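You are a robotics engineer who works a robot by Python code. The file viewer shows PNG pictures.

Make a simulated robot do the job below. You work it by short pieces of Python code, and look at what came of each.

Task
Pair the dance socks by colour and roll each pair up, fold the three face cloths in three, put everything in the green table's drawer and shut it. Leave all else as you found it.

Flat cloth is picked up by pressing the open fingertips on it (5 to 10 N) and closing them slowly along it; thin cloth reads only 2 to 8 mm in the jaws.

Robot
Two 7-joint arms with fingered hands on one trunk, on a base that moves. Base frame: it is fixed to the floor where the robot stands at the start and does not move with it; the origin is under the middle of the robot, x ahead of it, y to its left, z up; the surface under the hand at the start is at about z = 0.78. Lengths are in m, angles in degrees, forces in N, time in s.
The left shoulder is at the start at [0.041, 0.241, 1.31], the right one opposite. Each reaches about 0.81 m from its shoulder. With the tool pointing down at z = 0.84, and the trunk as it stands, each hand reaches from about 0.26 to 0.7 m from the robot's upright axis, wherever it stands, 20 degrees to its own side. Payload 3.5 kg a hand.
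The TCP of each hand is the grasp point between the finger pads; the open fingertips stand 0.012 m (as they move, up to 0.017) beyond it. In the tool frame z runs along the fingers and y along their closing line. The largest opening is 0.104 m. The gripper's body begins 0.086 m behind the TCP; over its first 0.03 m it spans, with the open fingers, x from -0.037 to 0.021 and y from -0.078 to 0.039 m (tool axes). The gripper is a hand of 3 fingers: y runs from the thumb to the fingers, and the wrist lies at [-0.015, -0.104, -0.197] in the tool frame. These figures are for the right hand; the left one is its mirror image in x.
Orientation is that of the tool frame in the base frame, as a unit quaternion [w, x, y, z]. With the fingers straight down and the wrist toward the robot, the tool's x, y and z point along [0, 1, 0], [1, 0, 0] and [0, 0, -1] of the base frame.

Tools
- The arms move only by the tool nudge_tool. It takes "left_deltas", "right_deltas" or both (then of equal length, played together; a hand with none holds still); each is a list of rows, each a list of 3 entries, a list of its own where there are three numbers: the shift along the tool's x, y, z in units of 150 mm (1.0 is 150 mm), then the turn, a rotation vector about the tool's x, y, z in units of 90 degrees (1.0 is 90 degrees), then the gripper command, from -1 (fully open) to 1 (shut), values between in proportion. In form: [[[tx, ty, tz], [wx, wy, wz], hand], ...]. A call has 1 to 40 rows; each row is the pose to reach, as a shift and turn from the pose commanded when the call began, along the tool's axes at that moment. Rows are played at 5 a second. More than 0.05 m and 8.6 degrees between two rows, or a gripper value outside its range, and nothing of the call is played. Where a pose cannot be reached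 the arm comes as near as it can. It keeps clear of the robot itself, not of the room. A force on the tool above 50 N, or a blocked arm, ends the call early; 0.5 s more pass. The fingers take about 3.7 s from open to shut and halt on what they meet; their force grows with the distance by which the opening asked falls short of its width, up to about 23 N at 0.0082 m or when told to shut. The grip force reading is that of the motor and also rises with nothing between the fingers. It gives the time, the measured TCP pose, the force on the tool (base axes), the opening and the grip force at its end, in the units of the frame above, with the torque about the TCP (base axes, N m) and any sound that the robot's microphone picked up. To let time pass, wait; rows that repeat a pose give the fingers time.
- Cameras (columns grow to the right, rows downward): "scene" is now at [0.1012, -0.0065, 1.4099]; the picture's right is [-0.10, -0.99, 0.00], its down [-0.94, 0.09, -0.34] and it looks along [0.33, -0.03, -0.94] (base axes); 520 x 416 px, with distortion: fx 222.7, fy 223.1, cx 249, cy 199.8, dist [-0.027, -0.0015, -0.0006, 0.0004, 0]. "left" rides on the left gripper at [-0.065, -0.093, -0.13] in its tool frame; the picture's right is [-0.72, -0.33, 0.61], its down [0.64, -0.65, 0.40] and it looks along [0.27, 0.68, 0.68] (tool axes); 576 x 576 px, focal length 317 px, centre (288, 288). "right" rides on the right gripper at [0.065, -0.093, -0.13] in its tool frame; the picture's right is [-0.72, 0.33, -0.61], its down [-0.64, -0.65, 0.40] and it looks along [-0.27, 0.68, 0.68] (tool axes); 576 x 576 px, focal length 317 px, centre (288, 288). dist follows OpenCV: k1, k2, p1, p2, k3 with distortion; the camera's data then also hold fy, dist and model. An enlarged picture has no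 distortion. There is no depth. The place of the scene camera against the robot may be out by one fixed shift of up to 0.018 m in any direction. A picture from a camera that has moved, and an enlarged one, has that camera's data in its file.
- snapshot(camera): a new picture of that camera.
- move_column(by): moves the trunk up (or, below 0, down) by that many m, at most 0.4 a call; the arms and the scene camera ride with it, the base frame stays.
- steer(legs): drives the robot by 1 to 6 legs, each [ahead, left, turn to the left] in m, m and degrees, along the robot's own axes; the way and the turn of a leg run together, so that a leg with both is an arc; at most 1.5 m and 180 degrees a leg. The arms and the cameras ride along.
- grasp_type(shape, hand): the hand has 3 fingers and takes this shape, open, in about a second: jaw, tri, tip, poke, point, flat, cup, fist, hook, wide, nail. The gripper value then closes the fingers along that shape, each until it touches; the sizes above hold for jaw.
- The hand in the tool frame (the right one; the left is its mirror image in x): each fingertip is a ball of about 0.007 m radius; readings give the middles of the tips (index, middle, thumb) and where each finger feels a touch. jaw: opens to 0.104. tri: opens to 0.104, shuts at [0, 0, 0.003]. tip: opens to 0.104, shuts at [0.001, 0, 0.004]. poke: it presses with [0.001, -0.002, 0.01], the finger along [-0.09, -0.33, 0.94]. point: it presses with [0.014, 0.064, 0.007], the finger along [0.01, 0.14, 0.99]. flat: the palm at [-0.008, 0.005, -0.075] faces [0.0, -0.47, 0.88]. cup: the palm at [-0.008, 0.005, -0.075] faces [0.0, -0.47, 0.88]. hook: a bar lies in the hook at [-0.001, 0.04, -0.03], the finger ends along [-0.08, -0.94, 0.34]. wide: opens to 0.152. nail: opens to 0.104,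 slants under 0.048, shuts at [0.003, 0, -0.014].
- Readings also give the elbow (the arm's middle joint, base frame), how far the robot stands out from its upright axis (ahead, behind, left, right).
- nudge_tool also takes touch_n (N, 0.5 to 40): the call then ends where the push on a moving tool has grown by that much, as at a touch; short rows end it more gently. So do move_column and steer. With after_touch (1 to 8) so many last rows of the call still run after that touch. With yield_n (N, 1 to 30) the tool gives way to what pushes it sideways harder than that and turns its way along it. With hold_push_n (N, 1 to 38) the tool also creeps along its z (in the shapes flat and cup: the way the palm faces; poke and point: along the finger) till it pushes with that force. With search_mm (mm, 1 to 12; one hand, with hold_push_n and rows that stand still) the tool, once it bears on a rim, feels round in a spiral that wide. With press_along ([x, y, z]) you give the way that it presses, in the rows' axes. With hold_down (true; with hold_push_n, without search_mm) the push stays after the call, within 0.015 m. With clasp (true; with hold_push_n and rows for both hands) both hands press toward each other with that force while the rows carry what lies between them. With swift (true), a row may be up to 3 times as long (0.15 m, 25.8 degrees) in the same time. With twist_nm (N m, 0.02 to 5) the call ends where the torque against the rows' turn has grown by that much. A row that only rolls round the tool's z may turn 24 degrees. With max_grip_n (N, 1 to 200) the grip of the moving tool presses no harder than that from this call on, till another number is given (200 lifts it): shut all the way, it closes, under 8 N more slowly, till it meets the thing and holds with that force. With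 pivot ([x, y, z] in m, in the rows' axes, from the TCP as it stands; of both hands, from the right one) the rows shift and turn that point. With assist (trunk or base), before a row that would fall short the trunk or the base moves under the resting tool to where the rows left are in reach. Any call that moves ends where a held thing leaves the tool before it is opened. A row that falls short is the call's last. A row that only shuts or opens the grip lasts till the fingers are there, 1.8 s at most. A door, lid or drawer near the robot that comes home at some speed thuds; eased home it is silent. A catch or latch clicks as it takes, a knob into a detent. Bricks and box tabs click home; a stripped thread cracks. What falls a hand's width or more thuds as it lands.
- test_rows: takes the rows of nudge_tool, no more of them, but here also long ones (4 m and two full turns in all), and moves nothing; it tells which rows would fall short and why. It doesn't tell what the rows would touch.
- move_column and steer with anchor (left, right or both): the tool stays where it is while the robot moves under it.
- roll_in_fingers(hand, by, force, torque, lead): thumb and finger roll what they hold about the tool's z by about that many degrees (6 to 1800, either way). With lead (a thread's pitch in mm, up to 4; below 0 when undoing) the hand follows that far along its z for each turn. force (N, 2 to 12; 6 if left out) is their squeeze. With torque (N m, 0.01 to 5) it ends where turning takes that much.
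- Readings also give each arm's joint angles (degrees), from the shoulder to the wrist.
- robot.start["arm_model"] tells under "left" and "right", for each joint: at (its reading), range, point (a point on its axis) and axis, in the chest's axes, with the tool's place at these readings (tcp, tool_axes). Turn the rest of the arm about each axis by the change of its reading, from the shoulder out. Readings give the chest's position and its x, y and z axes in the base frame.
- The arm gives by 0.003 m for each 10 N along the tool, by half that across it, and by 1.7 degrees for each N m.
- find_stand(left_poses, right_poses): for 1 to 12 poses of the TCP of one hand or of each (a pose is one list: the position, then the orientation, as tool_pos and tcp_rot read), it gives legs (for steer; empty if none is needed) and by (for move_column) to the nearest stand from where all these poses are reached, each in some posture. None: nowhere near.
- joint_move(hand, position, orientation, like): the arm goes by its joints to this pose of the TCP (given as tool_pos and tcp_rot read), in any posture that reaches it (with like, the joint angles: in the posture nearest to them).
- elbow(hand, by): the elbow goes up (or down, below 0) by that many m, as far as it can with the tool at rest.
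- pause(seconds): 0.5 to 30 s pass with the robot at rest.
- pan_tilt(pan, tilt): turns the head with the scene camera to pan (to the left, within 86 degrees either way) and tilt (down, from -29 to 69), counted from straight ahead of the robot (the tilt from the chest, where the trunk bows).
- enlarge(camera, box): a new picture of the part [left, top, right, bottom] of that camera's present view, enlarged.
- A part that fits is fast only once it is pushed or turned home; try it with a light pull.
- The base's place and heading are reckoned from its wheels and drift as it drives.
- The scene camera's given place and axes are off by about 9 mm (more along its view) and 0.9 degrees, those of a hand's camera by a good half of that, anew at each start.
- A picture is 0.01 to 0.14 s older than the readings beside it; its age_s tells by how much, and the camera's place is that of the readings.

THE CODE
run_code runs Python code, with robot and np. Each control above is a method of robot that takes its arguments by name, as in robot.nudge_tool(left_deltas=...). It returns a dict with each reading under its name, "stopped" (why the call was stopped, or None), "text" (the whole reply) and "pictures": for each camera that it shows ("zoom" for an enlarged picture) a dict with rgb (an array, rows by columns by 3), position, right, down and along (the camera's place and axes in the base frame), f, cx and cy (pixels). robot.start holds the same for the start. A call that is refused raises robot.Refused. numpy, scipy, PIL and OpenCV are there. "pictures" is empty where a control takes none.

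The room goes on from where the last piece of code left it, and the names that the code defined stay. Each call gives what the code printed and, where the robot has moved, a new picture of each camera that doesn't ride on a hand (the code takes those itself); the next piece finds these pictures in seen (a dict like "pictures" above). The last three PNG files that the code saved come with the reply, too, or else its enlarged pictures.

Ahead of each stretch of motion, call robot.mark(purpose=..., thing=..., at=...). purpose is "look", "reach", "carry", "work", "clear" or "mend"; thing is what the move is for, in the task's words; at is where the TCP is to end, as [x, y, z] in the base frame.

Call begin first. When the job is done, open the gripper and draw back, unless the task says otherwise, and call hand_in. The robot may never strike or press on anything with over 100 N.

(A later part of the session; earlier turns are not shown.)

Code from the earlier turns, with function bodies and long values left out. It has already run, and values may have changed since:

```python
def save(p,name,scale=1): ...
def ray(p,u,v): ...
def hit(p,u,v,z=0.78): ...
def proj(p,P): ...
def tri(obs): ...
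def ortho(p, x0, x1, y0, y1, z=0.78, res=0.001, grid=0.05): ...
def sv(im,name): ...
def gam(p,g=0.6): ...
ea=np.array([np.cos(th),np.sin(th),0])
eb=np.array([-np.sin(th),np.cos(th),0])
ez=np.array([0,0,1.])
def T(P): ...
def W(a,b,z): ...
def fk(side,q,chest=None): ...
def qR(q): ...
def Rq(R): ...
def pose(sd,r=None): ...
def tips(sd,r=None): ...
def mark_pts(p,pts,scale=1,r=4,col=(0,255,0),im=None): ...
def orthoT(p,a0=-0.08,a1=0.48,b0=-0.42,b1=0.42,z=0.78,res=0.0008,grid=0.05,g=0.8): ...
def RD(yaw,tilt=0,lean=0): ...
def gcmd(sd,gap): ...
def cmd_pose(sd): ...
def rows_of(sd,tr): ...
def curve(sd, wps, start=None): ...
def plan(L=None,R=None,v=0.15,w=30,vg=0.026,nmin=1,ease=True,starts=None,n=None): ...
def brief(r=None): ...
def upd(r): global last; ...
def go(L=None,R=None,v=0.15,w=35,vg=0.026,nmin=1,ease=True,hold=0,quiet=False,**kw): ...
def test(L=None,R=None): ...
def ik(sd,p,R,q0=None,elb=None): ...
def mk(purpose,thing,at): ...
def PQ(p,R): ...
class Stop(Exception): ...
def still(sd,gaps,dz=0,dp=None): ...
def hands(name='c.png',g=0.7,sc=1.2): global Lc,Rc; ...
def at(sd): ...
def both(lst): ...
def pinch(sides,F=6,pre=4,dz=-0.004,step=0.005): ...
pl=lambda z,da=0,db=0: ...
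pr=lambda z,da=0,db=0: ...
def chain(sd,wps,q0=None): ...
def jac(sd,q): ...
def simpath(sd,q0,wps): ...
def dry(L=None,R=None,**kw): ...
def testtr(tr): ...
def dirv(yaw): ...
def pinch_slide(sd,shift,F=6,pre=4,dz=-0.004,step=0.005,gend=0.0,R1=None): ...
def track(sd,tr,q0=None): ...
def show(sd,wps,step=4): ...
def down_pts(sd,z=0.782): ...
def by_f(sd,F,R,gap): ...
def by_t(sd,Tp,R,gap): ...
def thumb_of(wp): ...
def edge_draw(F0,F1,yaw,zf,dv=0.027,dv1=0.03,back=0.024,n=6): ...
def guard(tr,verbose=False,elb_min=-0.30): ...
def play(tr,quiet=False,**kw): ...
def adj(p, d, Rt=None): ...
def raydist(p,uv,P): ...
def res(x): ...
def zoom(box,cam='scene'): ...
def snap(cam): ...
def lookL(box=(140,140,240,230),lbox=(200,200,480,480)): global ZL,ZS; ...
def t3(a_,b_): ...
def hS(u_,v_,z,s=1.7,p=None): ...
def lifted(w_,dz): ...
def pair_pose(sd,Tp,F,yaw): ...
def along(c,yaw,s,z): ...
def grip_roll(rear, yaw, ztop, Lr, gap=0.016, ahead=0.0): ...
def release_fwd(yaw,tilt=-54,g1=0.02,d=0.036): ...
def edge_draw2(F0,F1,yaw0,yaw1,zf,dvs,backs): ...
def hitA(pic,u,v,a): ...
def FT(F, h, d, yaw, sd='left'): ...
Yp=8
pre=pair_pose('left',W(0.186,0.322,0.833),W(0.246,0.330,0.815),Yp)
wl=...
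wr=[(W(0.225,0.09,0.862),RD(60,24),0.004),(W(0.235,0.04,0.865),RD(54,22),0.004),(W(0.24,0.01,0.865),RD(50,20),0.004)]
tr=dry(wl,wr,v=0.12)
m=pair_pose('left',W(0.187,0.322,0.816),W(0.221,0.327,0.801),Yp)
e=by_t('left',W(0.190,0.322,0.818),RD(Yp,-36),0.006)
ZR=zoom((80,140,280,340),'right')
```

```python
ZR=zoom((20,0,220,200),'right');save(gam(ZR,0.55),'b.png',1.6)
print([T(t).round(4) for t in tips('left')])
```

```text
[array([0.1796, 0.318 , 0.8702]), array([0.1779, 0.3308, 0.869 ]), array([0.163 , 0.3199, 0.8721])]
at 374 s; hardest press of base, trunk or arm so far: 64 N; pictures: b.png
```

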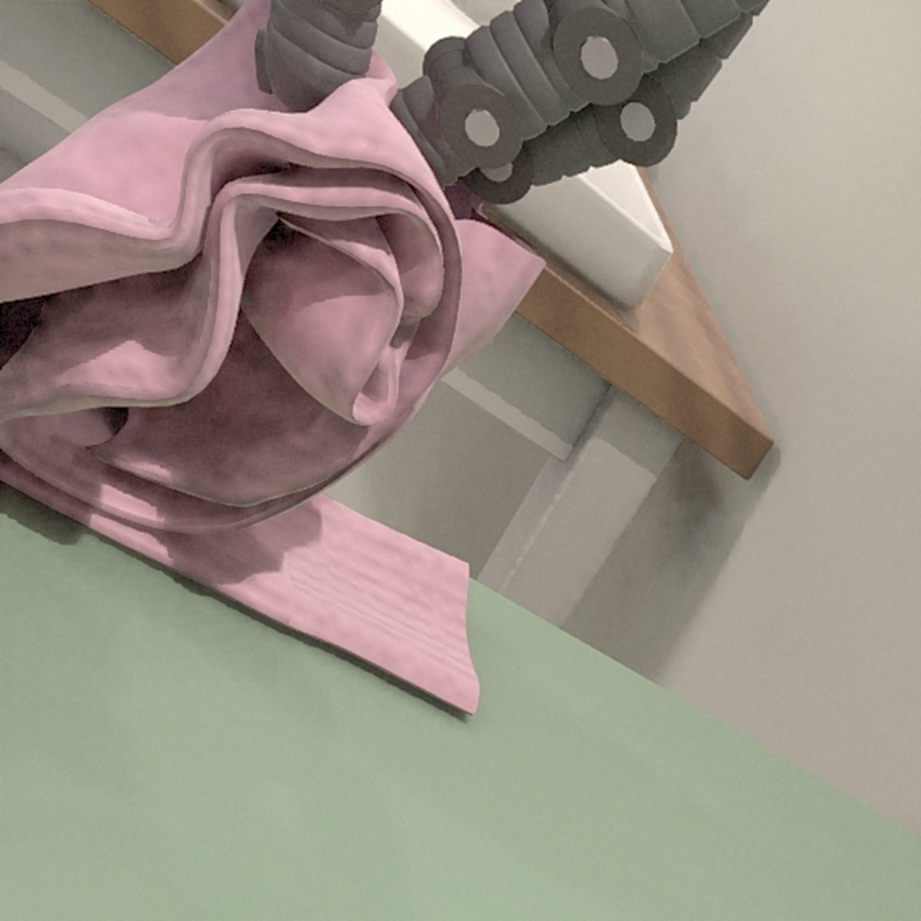

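```python
mk('mend','pink socks, free the cuff',W(0.2,0.325,0.83))
o=pair_pose('left',W(0.186,0.322,0.818),W(0.236,0.329,0.806),Yp)
u2=pair_pose('left',W(0.180,0.322,0.842),W(0.238,0.330,0.840),Yp)
go(L=[(W(0.194,0.322,0.838),RD(6,-20),0.0),(W(0.203,0.324,0.814),RD(Yp,-26),0.003),o,u2],v=0.1)
lookL((140,120,230,205),(180,180,460,460))
ZR=zoom((20,40,200,220),'right');save(gam(ZR,0.55),'b.png',1.6)
```

```text
t 376.8 stopped: None
  l T [0.2095 0.3269 0.8434] yaw 8 zt [-0.03  0.   -1.  ] F [0.4, 0.9, 0.7] gap 0.0418 gf 0.0 elb [-0.11  0.5   1.01] q [29, 28, -39, 103, 10, -79, 48]
  r T [0.24   0.01   0.8648] yaw 50 zt [ 0.22  0.26 -0.94] F [-0.3, 0.5, -0.5] gap 0.0032 gf 0.1 elb [-0.08 -0.28  1.05] q [39, 40, -52, 91, 68, -31, -22]
   > left joints allow a turn about the tool's z of: [140.0, -130.0]
   > hardest press of base, trunk or arm so far: 64 N
   > stops so far: 1
at 377 s; hardest press of base, trunk or arm so far: 64 N; pictures: scene, c.png, a.png, b.png
```

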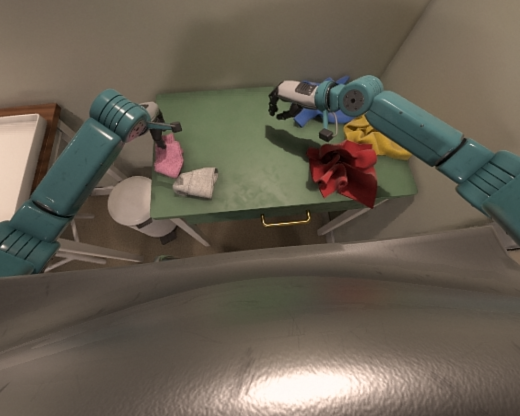

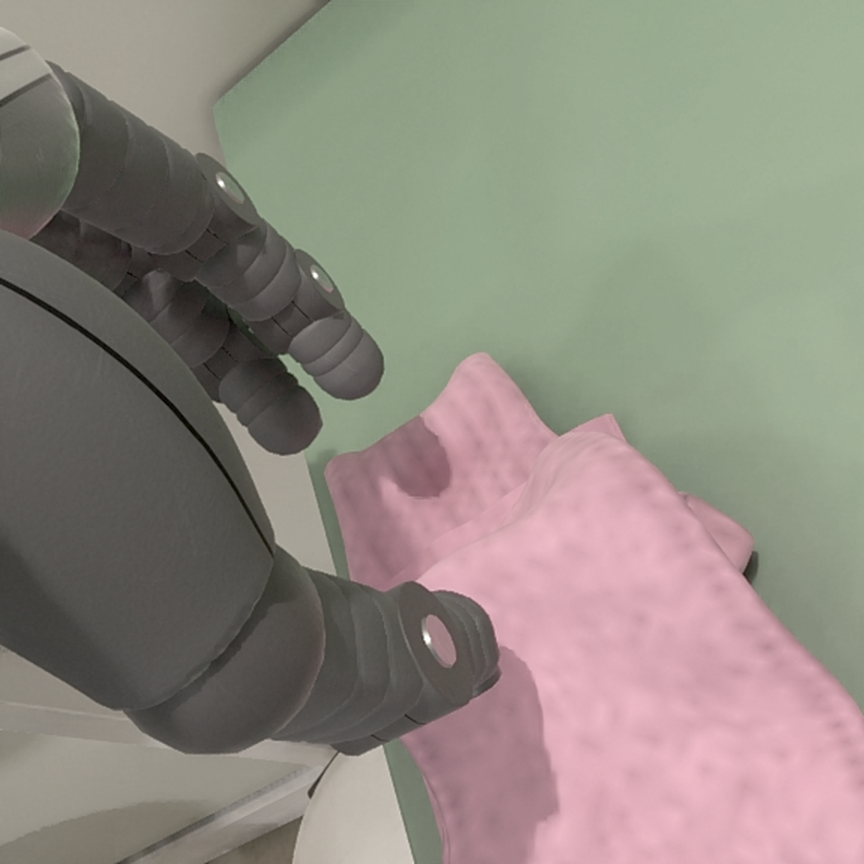

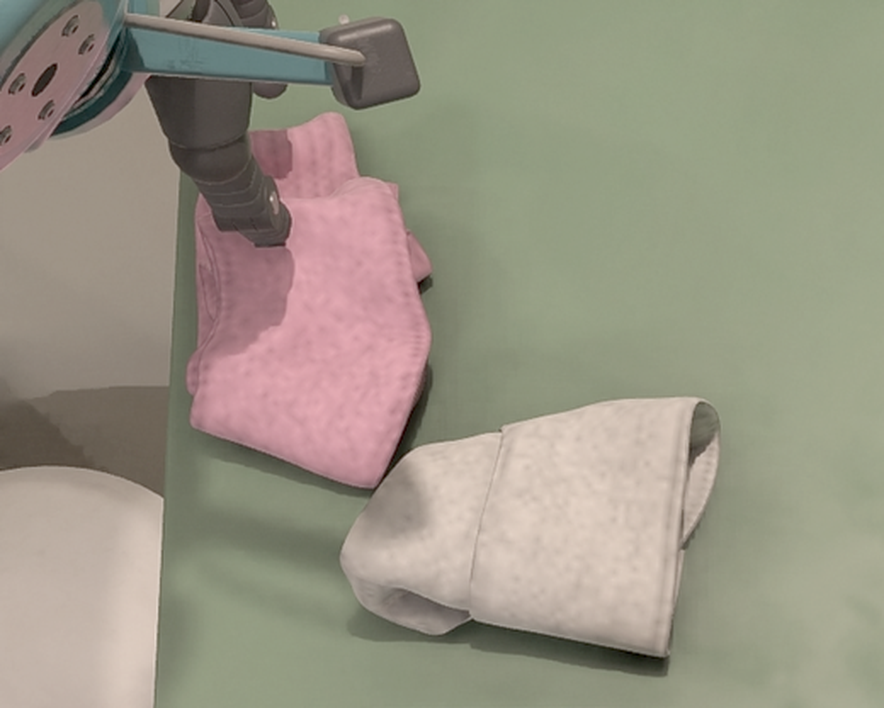

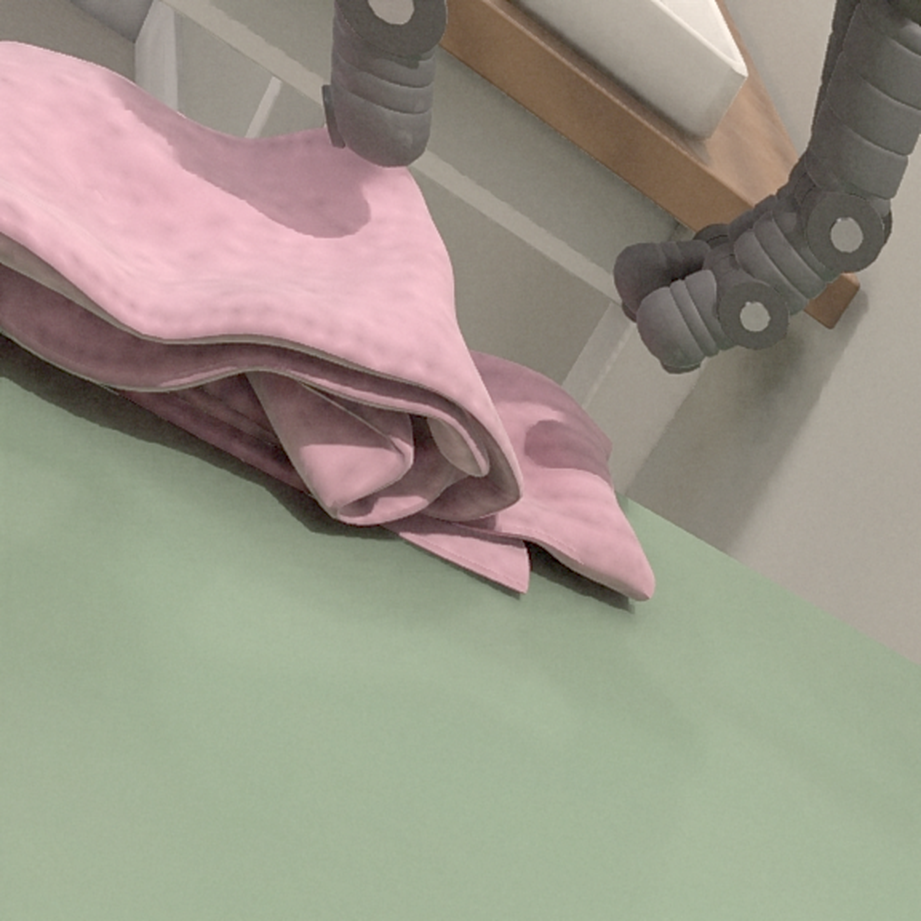

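```python
Yp=4
a1=pair_pose('left',W(0.160,0.330,0.836),W(0.230,0.335,0.830),Yp)
a2=pair_pose('left',W(0.157,0.330,0.802),W(0.224,0.335,0.8015),Yp)
a3=pair_pose('left',W(0.168,0.331,0.801),W(0.202,0.333,0.801),Yp)
e=by_t('left',W(0.174,0.331,0.803),RD(Yp,-4),0.006)
mk('reach','pink socks, to wind them tighter',e[0])
go(L=[a1,a2,a3,(e[0],e[1],0.0)],v=0.06,hold=2)
mk('carry','pink socks, to wind them tighter',W(0.16,0.32,0.87))
go(L=[(W(0.178,0.33,0.83),RD(4,-4),0.0),(W(0.165,0.322,0.875),RD(2,0),0.0)],v=0.1)
lookL((135,110,235,205),(200,200,560,560))
ZR=zoom((0,0,220,220),'right');save(gam(ZR,0.55),'b.png',1.5)
```

```text
t 381.0 stopped: None
  l T [0.1854 0.3312 0.8051] yaw 4 zt [-0.06 -0.   -1.  ] F [0.1, 0.4, 1.1] gap 0.012 gf 13.8 elb [-0.13  0.51  1.  ] q [24, 30, -39, 102, 11, -73, 46]
  r T [0.2399 0.0099 0.8649] yaw 50 zt [ 0.22  0.26 -0.94] F [-0.5, 0.6, -0.7] gap 0.0032 gf 0.0 elb [-0.08 -0.28  1.05] q [39, 40, -52, 91, 68, -31, -22]
   > left_mean force: [0.08, 0.44, 1.05]
   > right_mean force: [-0.34, 0.65, -0.54]
   > left joints allow a turn about the tool's z of: [140.0, -140.0]
   > hardest press of base, trunk or arm so far: 64 N
   > stops so far: 1
t 382.4 stopped: None
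  l T [0.1644 0.3233 0.8749] yaw 2 zt [-0.01 -0.01 -1.  ] F [0.3, -0.1, 0.7] gap 0.012 gf 14.2 elb [-0.14  0.52  1.01] q [23, 33, -37, 118, 12, -83, 46]
  r T [0.2399 0.01   0.8649] yaw 50 zt [ 0.22  0.26 -0.94] F [-0.3, 0.7, -0.7] gap 0.0032 gf 0.0 elb [-0.08 -0.28  1.05] q [39, 40, -52, 91, 68, -31, -22]
   > left joints allow a turn about the tool's z of: [220.0, -70.0]
   > hardest press of base, trunk or arm so far: 64 N
   > stops so far: 1
at 383 s; hardest press of base, trunk or arm so far: 64 N; pictures: scene, c.png, a.png, b.png
```

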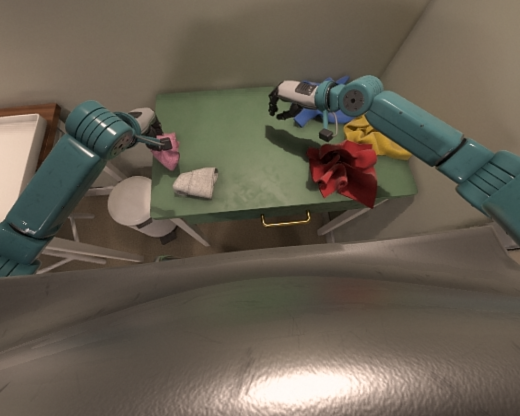

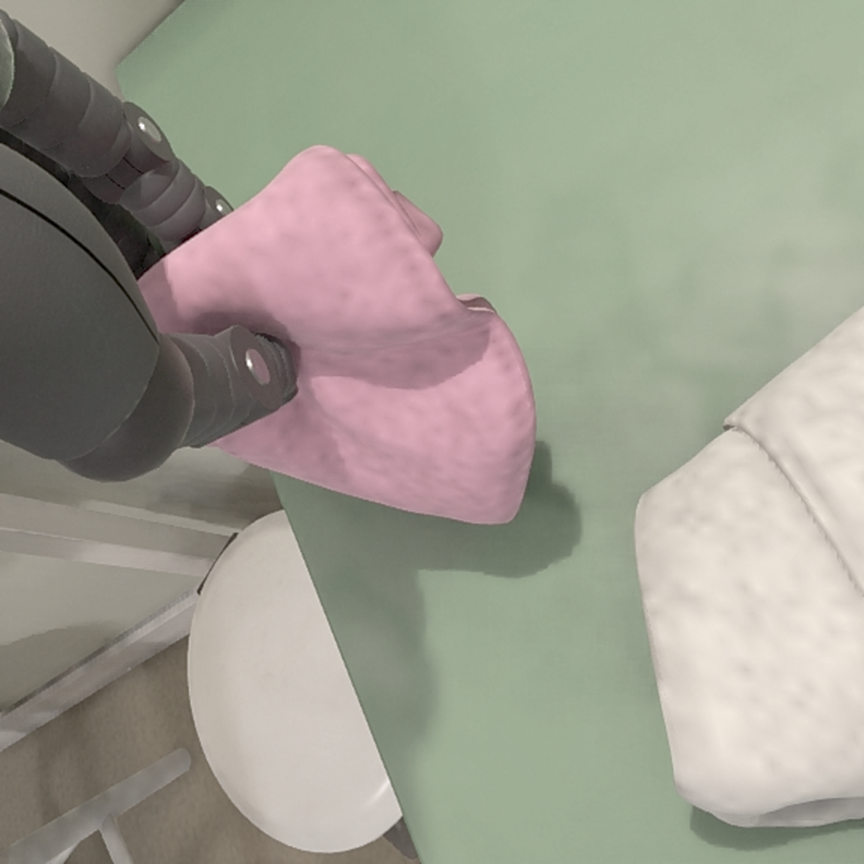

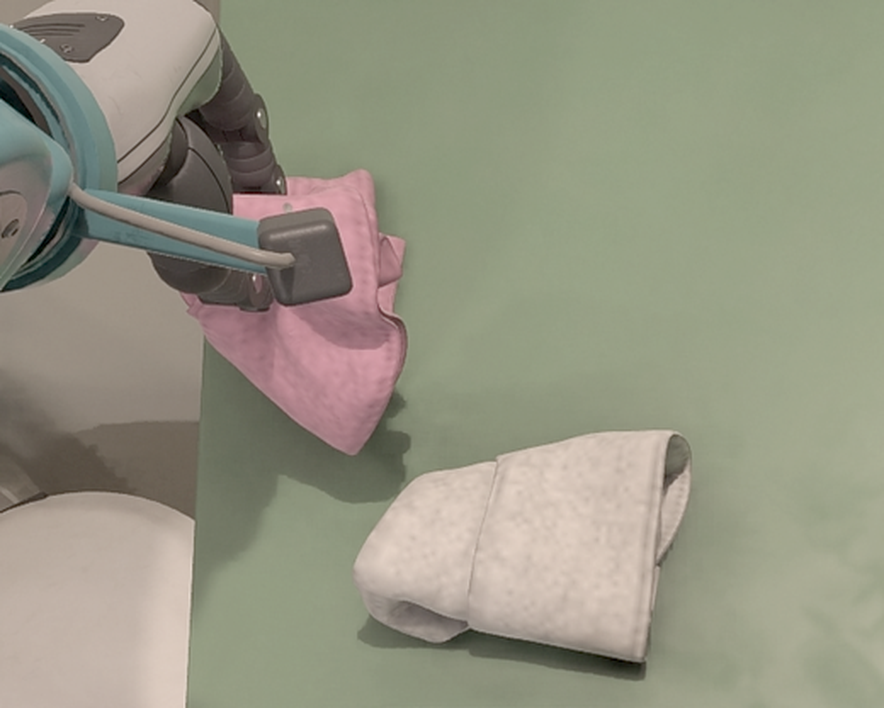

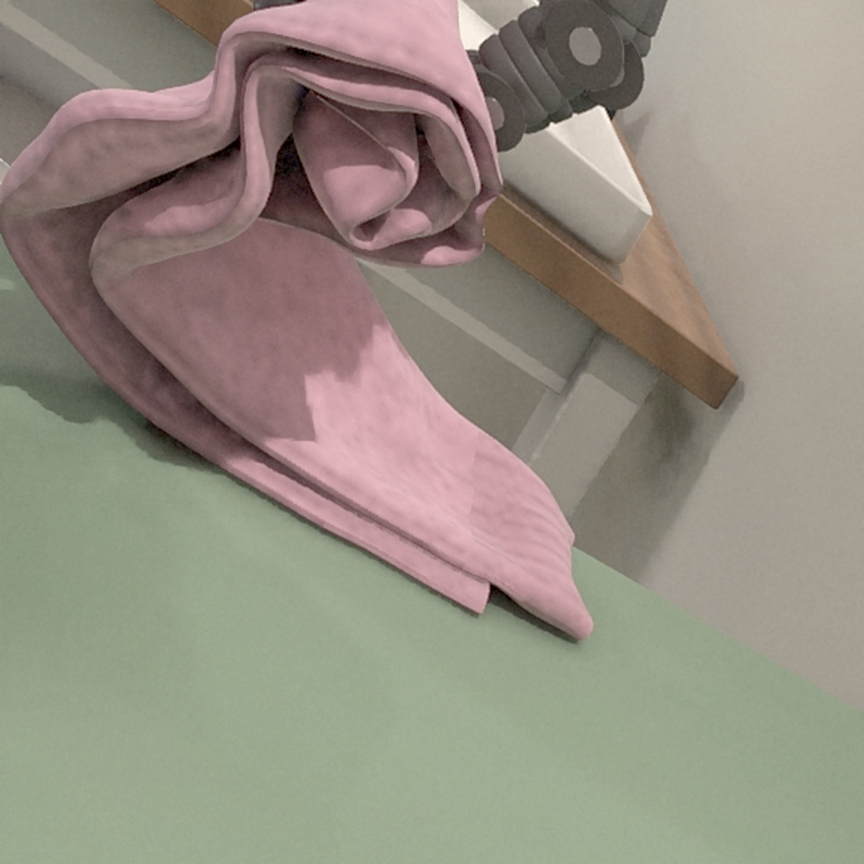

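```python
wr=[(W(0.17,0.12,0.87),RD(60,10),0.02),(W(0.084,0.222,0.838),RD(72,4),0.02)]
tr=dry(None,wr,v=0.15);testtr(tr)
tr2=dry(None,wr+[(W(0.084,0.222,0.805),RD(72,4),0.02),(W(0.084,0.135,0.805),RD(72,4),0.02),(W(0.16,0.10,0.86),RD(62,12),0.01)],v=0.15);testtr(tr2)
```

```text
right n 10 elbow b -0.28..-0.15 zmin 1.01 wrist amax 0.14 bmin -0.11 zmin 1.02 cam zmin 0.959 err 0.000 qmin [ 39  13 -69  92  40 -57 -19] qmax [ 42  39 -53 100  65 -33  -3]
every row is in reach
right n 18 elbow b -0.28..-0.15 zmin 1.01 wrist amax 0.14 bmin -0.11 zmin 0.99 cam zmin 0.928 err 0.000 qmin [ 37  12 -70  91  39 -57 -19] qmax [ 42  39 -53 103  65 -33   0]
every row is in reach
at 383 s; hardest press of base, trunk or arm so far: 64 N; pictures: scene
```

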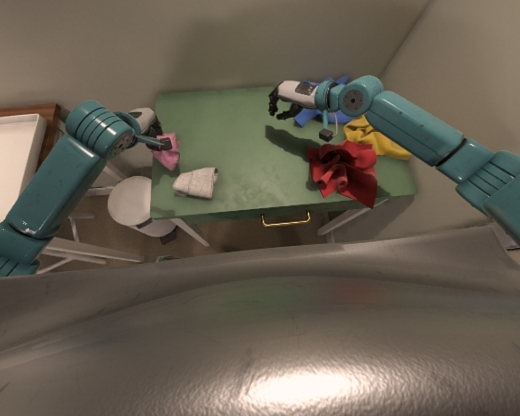

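```python
Rw=RD(70,10)
wr=[(W(0.17,0.12,0.87),RD(60,14),0.01),(W(0.09,0.21,0.85),Rw,0.012),(W(0.085,0.222,0.826),Rw,0.012)]
mk('reach','white socks, slide aside',wr[-1][0])
go(R=wr,v=0.15,quiet=True)
go(R=[(W(0.085,0.222,0.795),Rw,0.012)],v=0.025,touch_n=4,ease=False,quiet=True)
p1=pose('right')[0];print(T(p1))
mk('carry','white socks, slide aside',p1-eb*0.095)
go(R=[(p1-ez*0.001-eb*0.01,None,None),(p1-ez*0.001-eb*0.095+ea*0.01,None,None)],v=0.08,quiet=True)
mk('clear','white socks',W(0.2,0.07,0.865))
p1=pose('right')[0]
go(R=[(p1+ez*0.04,None,None),(W(0.2,0.07,0.865),RD(60,20),0.004)],v=0.14)
lookL((135,120,260,230),(200,200,560,560))
```

```text
[0.08548134 0.22257098 0.8056    ]
t 391.5 stopped: None
  l T [0.1647 0.3232 0.8748] yaw 2 zt [-0.01 -0.01 -1.  ] F [0.1, 0.2, 0.6] gap 0.012 gf 13.7 elb [-0.14  0.52  1.01] q [23, 33, -37, 118, 12, -83, 46]
  r T [0.1998 0.0694 0.8645] yaw 60 zt [ 0.17  0.3  -0.94] F [-0.9, 0.9, -0.7] gap 0.0038 gf 0.1 elb [-0.07 -0.27  1.05] q [41, 37, -59, 94, 70, -31, -25]
   > right joints allow a turn about the tool's z of: [100.0, -160.0]
   > hardest press of base, trunk or arm so far: 64 N
   > stops so far: 1
at 391 s; hardest press of base, trunk or arm so far: 64 N; pictures: scene, c.png, a.png
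```

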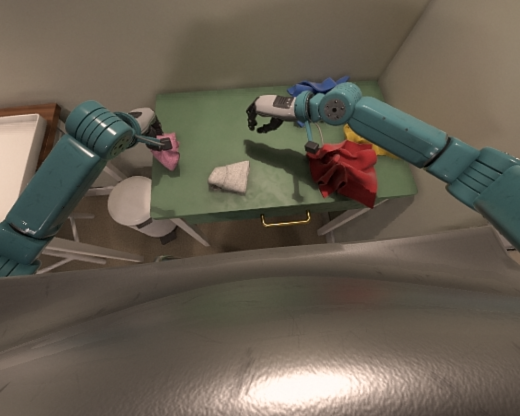

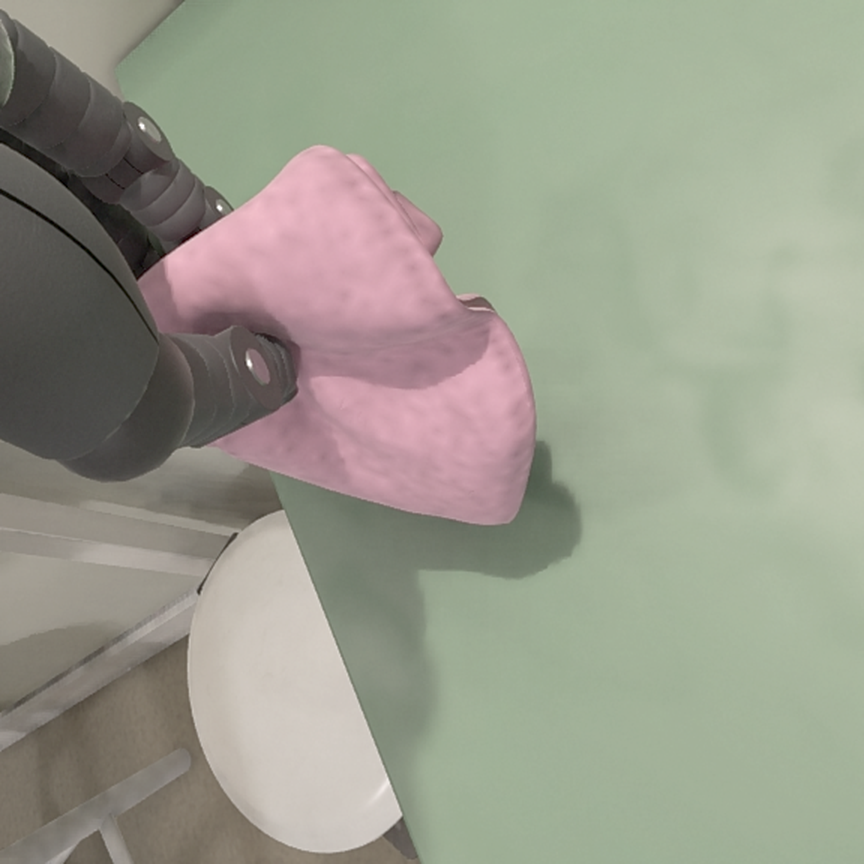

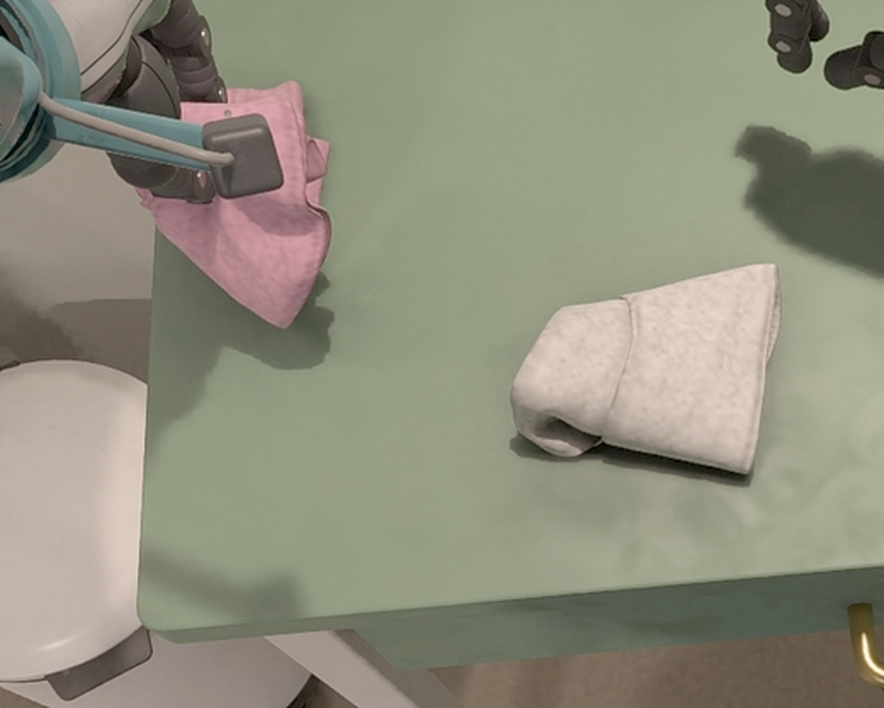

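```python
wl=[(W(0.12,0.312,0.868),RD(0,2),0.0),(W(0.06,0.303,0.845),RD(-4,4),0.0),(W(0.02,0.302,0.820),RD(-8,2),0.0)]
tr=plan(L=wl,v=0.1);testtr(tr)
mk('work','pink socks, roll up',wl[-1][0])
play(tr)
lookL((135,130,235,230),(180,180,500,500))
a_=snap('right');save(gam(a_,0.7),'b.png',1.3)
```

```text
every row is in reach
t 393.8 stopped: None
  l T [0.0197 0.302  0.8197] yaw -8 zt [ 0.04 -0.01 -1.  ] F [0.3, 0.4, 0.6] gap 0.012 gf 13.9 elb [-0.25  0.56  1.01] q [-1, 43, -45, 133, -7, -70, 54]
  r T [0.2002 0.07   0.8646] yaw 60 zt [ 0.17  0.3  -0.94] F [0.1, 0.3, -0.3] gap 0.0038 gf 0.1 elb [-0.07 -0.27  1.05] q [41, 37, -59, 94, 69, -32, -25]
   > left joints allow a turn about the tool's z of: [300.0, -80.0]
   > hardest press of base, trunk or arm so far: 64 N
   > stops so far: 1
at 395 s; hardest press of base, trunk or arm so far: 64 N; pictures: scene, c.png, a.png, b.png
```

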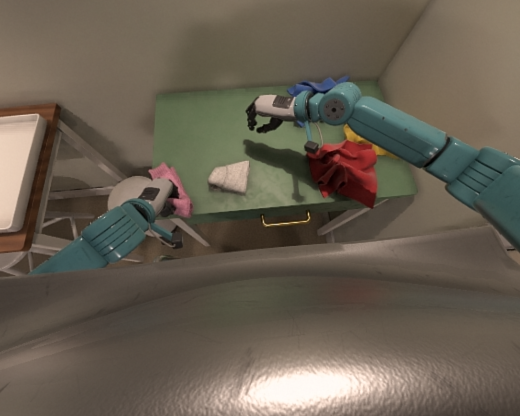

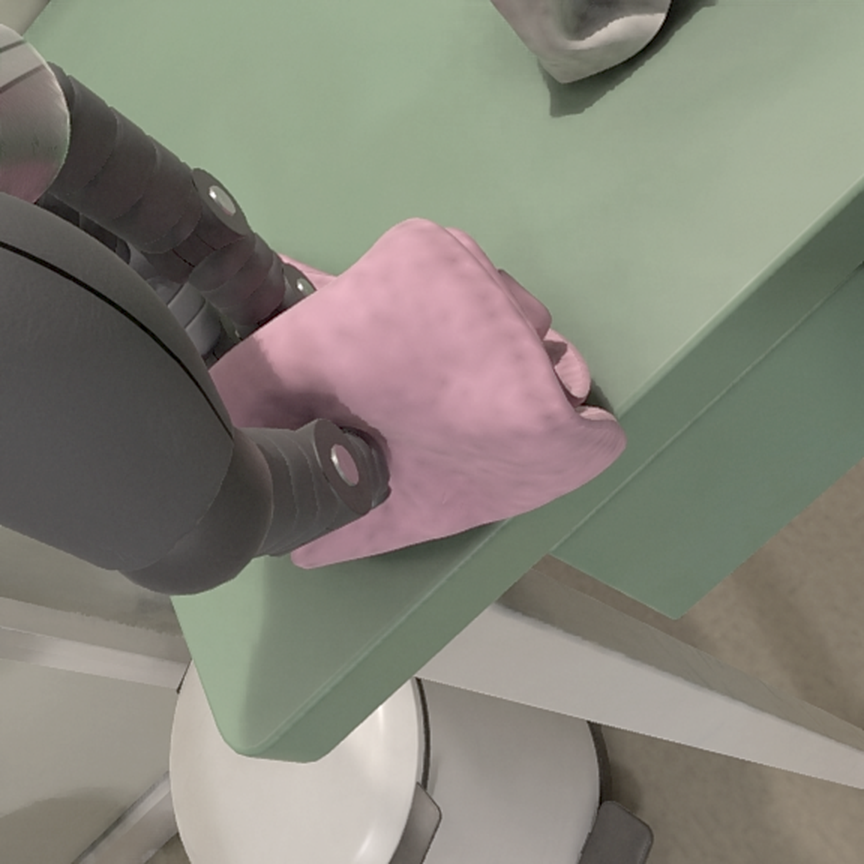

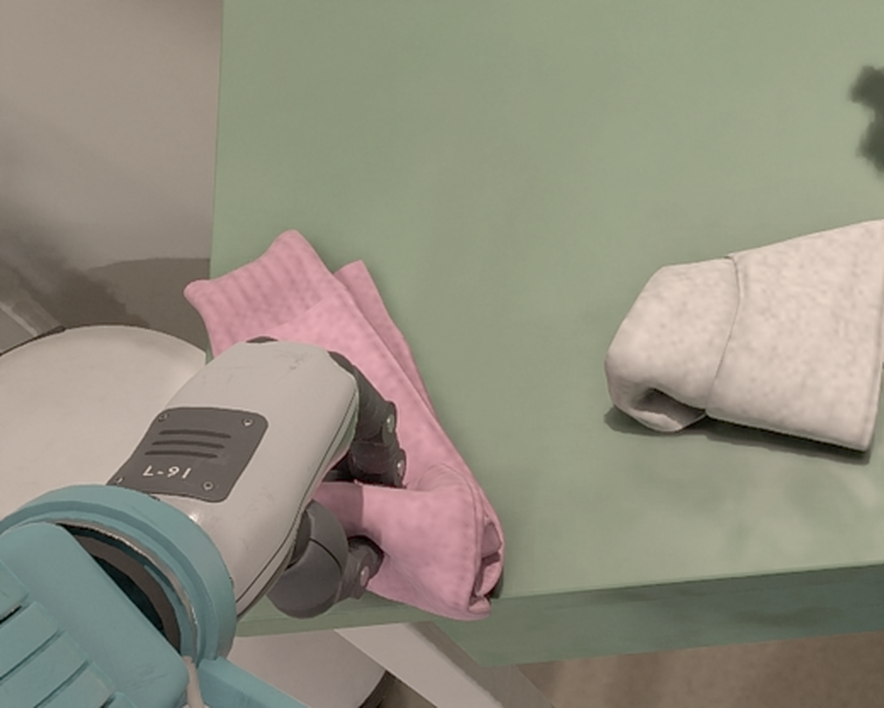

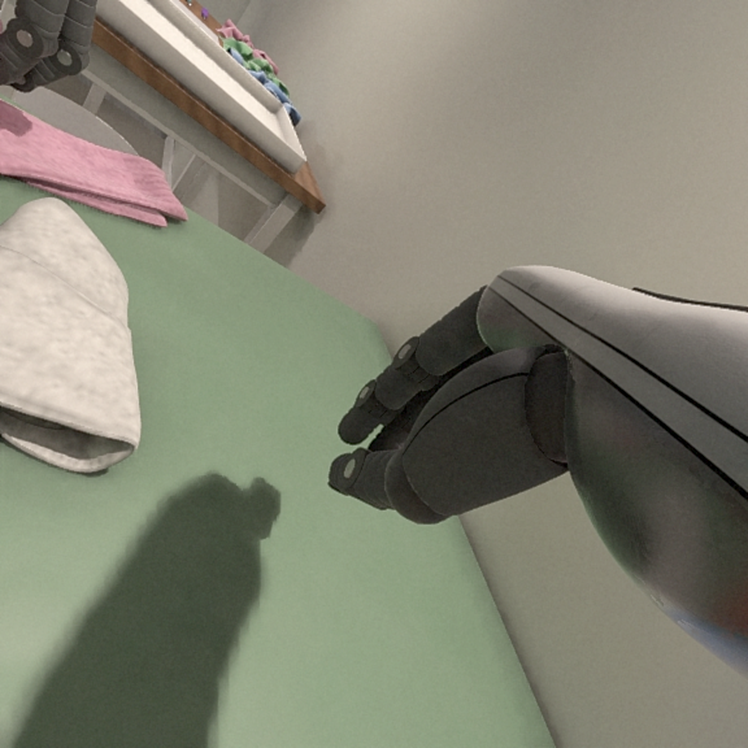

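```python
Y=-12
Tp=W(0.016,0.280,0.803)
s1=by_t('left',W(0.004,0.283,0.812),RD(-14,-4),0.012);s2=by_t('left',Tp,RD(Y,-8),0.012)
wl=[(s1[0],s1[1],0.0),(s2[0],s2[1],0.0),by_t('left',Tp,RD(Y,8),0.032),by_t('left',Tp,RD(Y,38),0.040),by_t('left',Tp-ea*0.003,RD(Y,50),0.028)]
tr=plan(L=wl,v=0.06);testtr(tr)
mk('work','pink socks, roll up',wl[-1][0])
play(tr)
lookL((135,150,225,235),(180,180,460,460))
print([T(t).round(4) for t in tips('left')])
```

```text
every row is in reach
t 400.9 stopped: None
  l T [0.0248 0.2772 0.8216] yaw -12 zt [ 0.75 -0.16 -0.65] F [1.6, 0.9, 0.0] gap 0.0235 gf 5.3 elb [-0.33  0.53  1.01] q [-20, 35, -45, 108, -108, -44, 122]
  r T [0.2002 0.0702 0.8646] yaw 60 zt [ 0.17  0.3  -0.94] F [-0.2, 0.5, -0.8] gap 0.0038 gf 0.2 elb [-0.07 -0.27  1.05] q [41, 37, -59, 94, 69, -31, -25]
   > left joints allow a turn about the tool's z of: [260.0, -80.0]
   > hardest press of base, trunk or arm so far: 64 N
   > stops so far: 1
[array([0.0337, 0.2694, 0.8306]), array([0.0393, 0.285 , 0.8332]), array([0.0195, 0.2776, 0.8152])]
at 401 s; hardest press of base, trunk or arm so far: 64 N; pictures: scene, c.png, a.png
```

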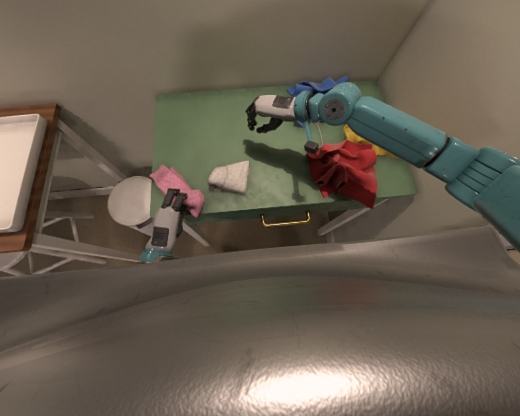

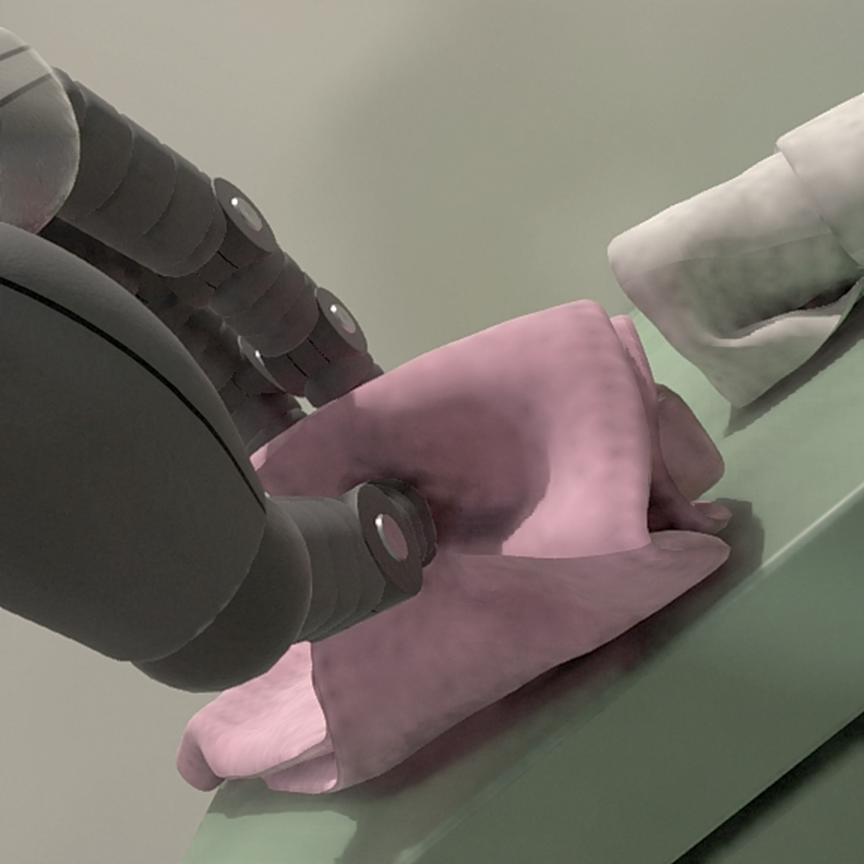

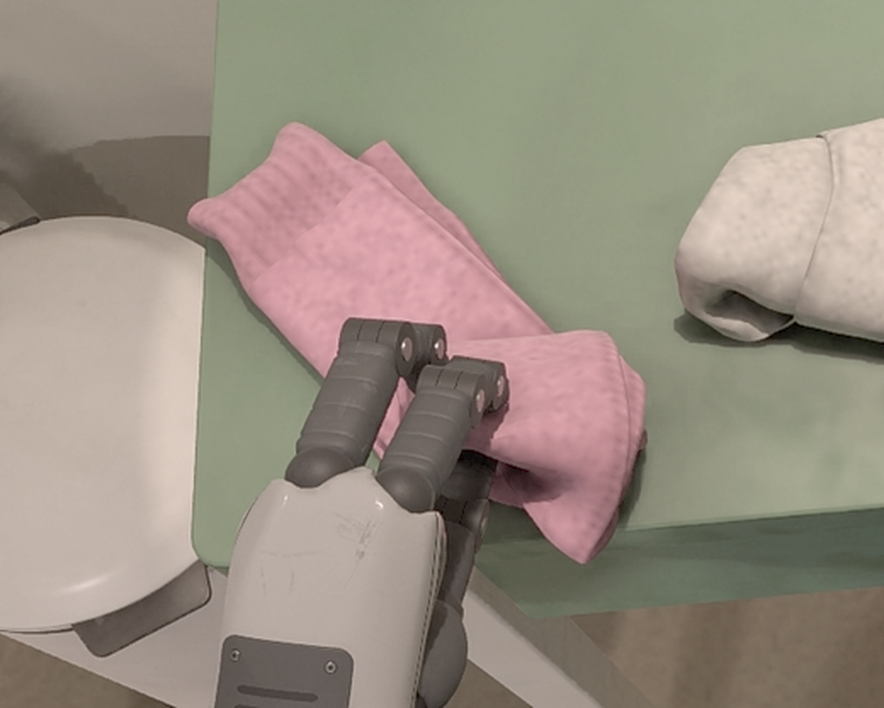

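```python
p,R=cmd_pose('left')
mk('work','pink socks, roll up',p)
go(L=[(p-ez*0.006+ea*0.002,RD(-12,46),0.012),(p-ez*0.007+ea*0.002,RD(-12,46),0.0)],v=0.05,hold=2)
lookL((135,150,225,235),(180,180,460,460))
print([T(t).round(4) for t in tips('left')])
wl=[(W(0.05,0.285,0.87),RD(-18,40),0.0),(W(0.11,0.285,0.93),RD(-30,36),0.0),(W(0.07,0.275,0.865),RD(-32,40),0.0),(W(0.02,0.275,0.82),RD(-32,44),0.0)]
wl2=[(W(0.035,0.275,0.826),RD(-22,20),0.0),(W(0.06,0.275,0.828),RD(-8,-12),0.0),(W(0.09,0.277,0.82),RD(4,-42),0.0)]
testtr(plan(L=wl+wl2,v=0.2,w=40))
```

```text
t 403.5 stopped: None
  l T [0.0272 0.2771 0.8151] yaw -12 zt [ 0.71 -0.15 -0.69] F [1.1, 1.9, -0.1] gap 0.0101 gf 14.0 elb [-0.34  0.53  1.01] q [-21, 35, -43, 110, -103, -41, 117]
  r T [0.2002 0.0701 0.8646] yaw 60 zt [ 0.17  0.3  -0.94] F [-0.1, 0.4, -0.6] gap 0.0038 gf 0.1 elb [-0.07 -0.27  1.05] q [41, 37, -59, 94, 69, -31, -25]
   > left_mean force: [1.12, 1.95, -0.09]
   > right_mean force: [-0.03, 0.39, -0.72]
   > left joints allow a turn about the tool's z of: [270.0, -80.0]
   > hardest press of base, trunk or arm so far: 64 N
   > stops so far: 1
[array([0.0357, 0.2696, 0.821 ]), array([0.0383, 0.2855, 0.82  ]), array([0.0228, 0.2769, 0.8098])]
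every row is in reach
at 404 s; hardest press of base, trunk or arm so far: 64 N; pictures: scene, c.png, a.png
```

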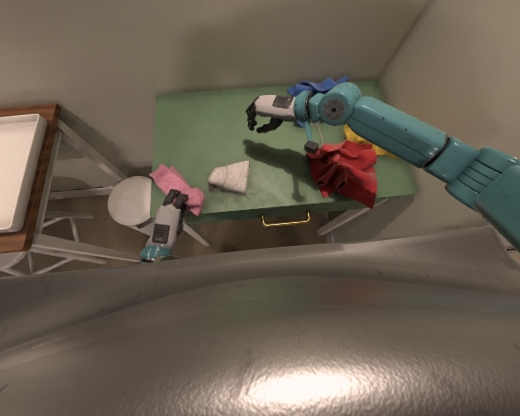

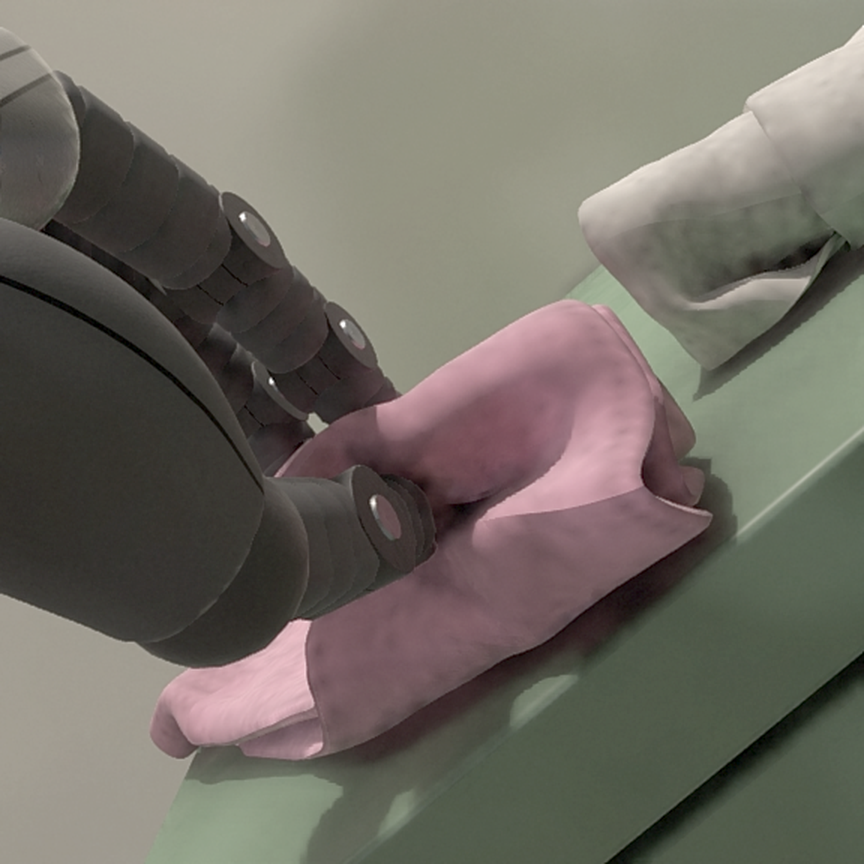

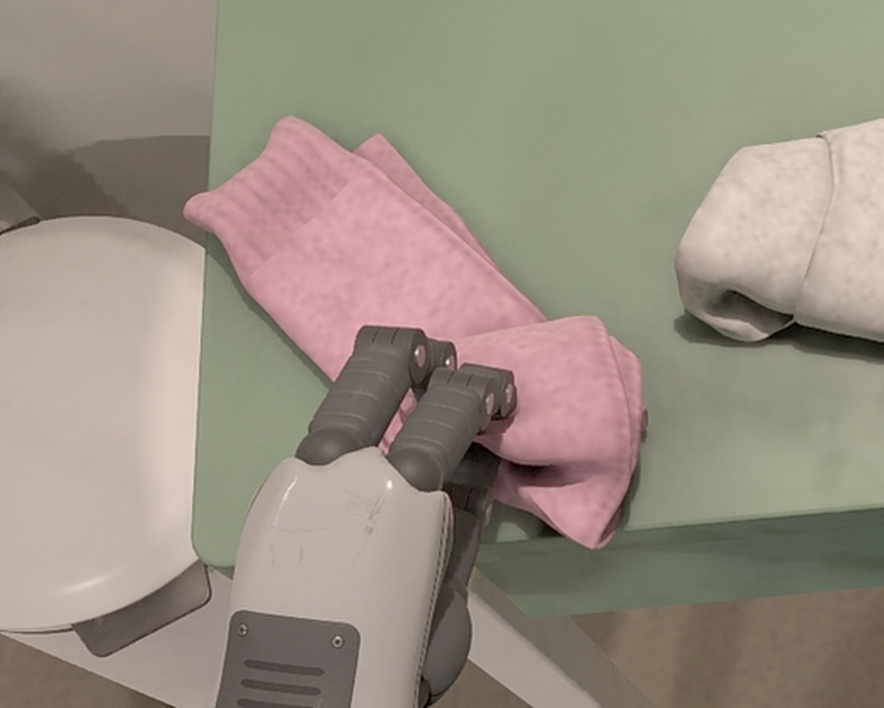

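```python
mk('carry','pink socks, lay the tail straight',wl[1][0])
go(L=wl[:2],v=0.14,w=35)
lookL((135,120,245,225),(160,160,520,520))
a_=snap('right');save(gam(a_,0.7),'b.png',1.3)
```

```text
t 405.3 stopped: None
  l T [0.1104 0.2851 0.9298] yaw -30 zt [ 0.5  -0.29 -0.81] F [1.7, 0.9, -0.7] gap 0.0088 gf 14.2 elb [-0.22  0.62  1.08] q [5, 59, -44, 132, -25, -29, 69]
  r T [0.2002 0.0701 0.8646] yaw 60 zt [ 0.17  0.3  -0.94] F [-0.1, 0.4, -0.6] gap 0.0038 gf 0.1 elb [-0.07 -0.27  1.05] q [41, 37, -59, 94, 69, -31, -25]
   > left joints allow a turn about the tool's z of: [290.0, -100.0]
   > hardest press of base, trunk or arm so far: 64 N
   > stops so far: 1
at 406 s; hardest press of base, trunk or arm so far: 64 N; pictures: scene, c.png, a.png, b.png
```

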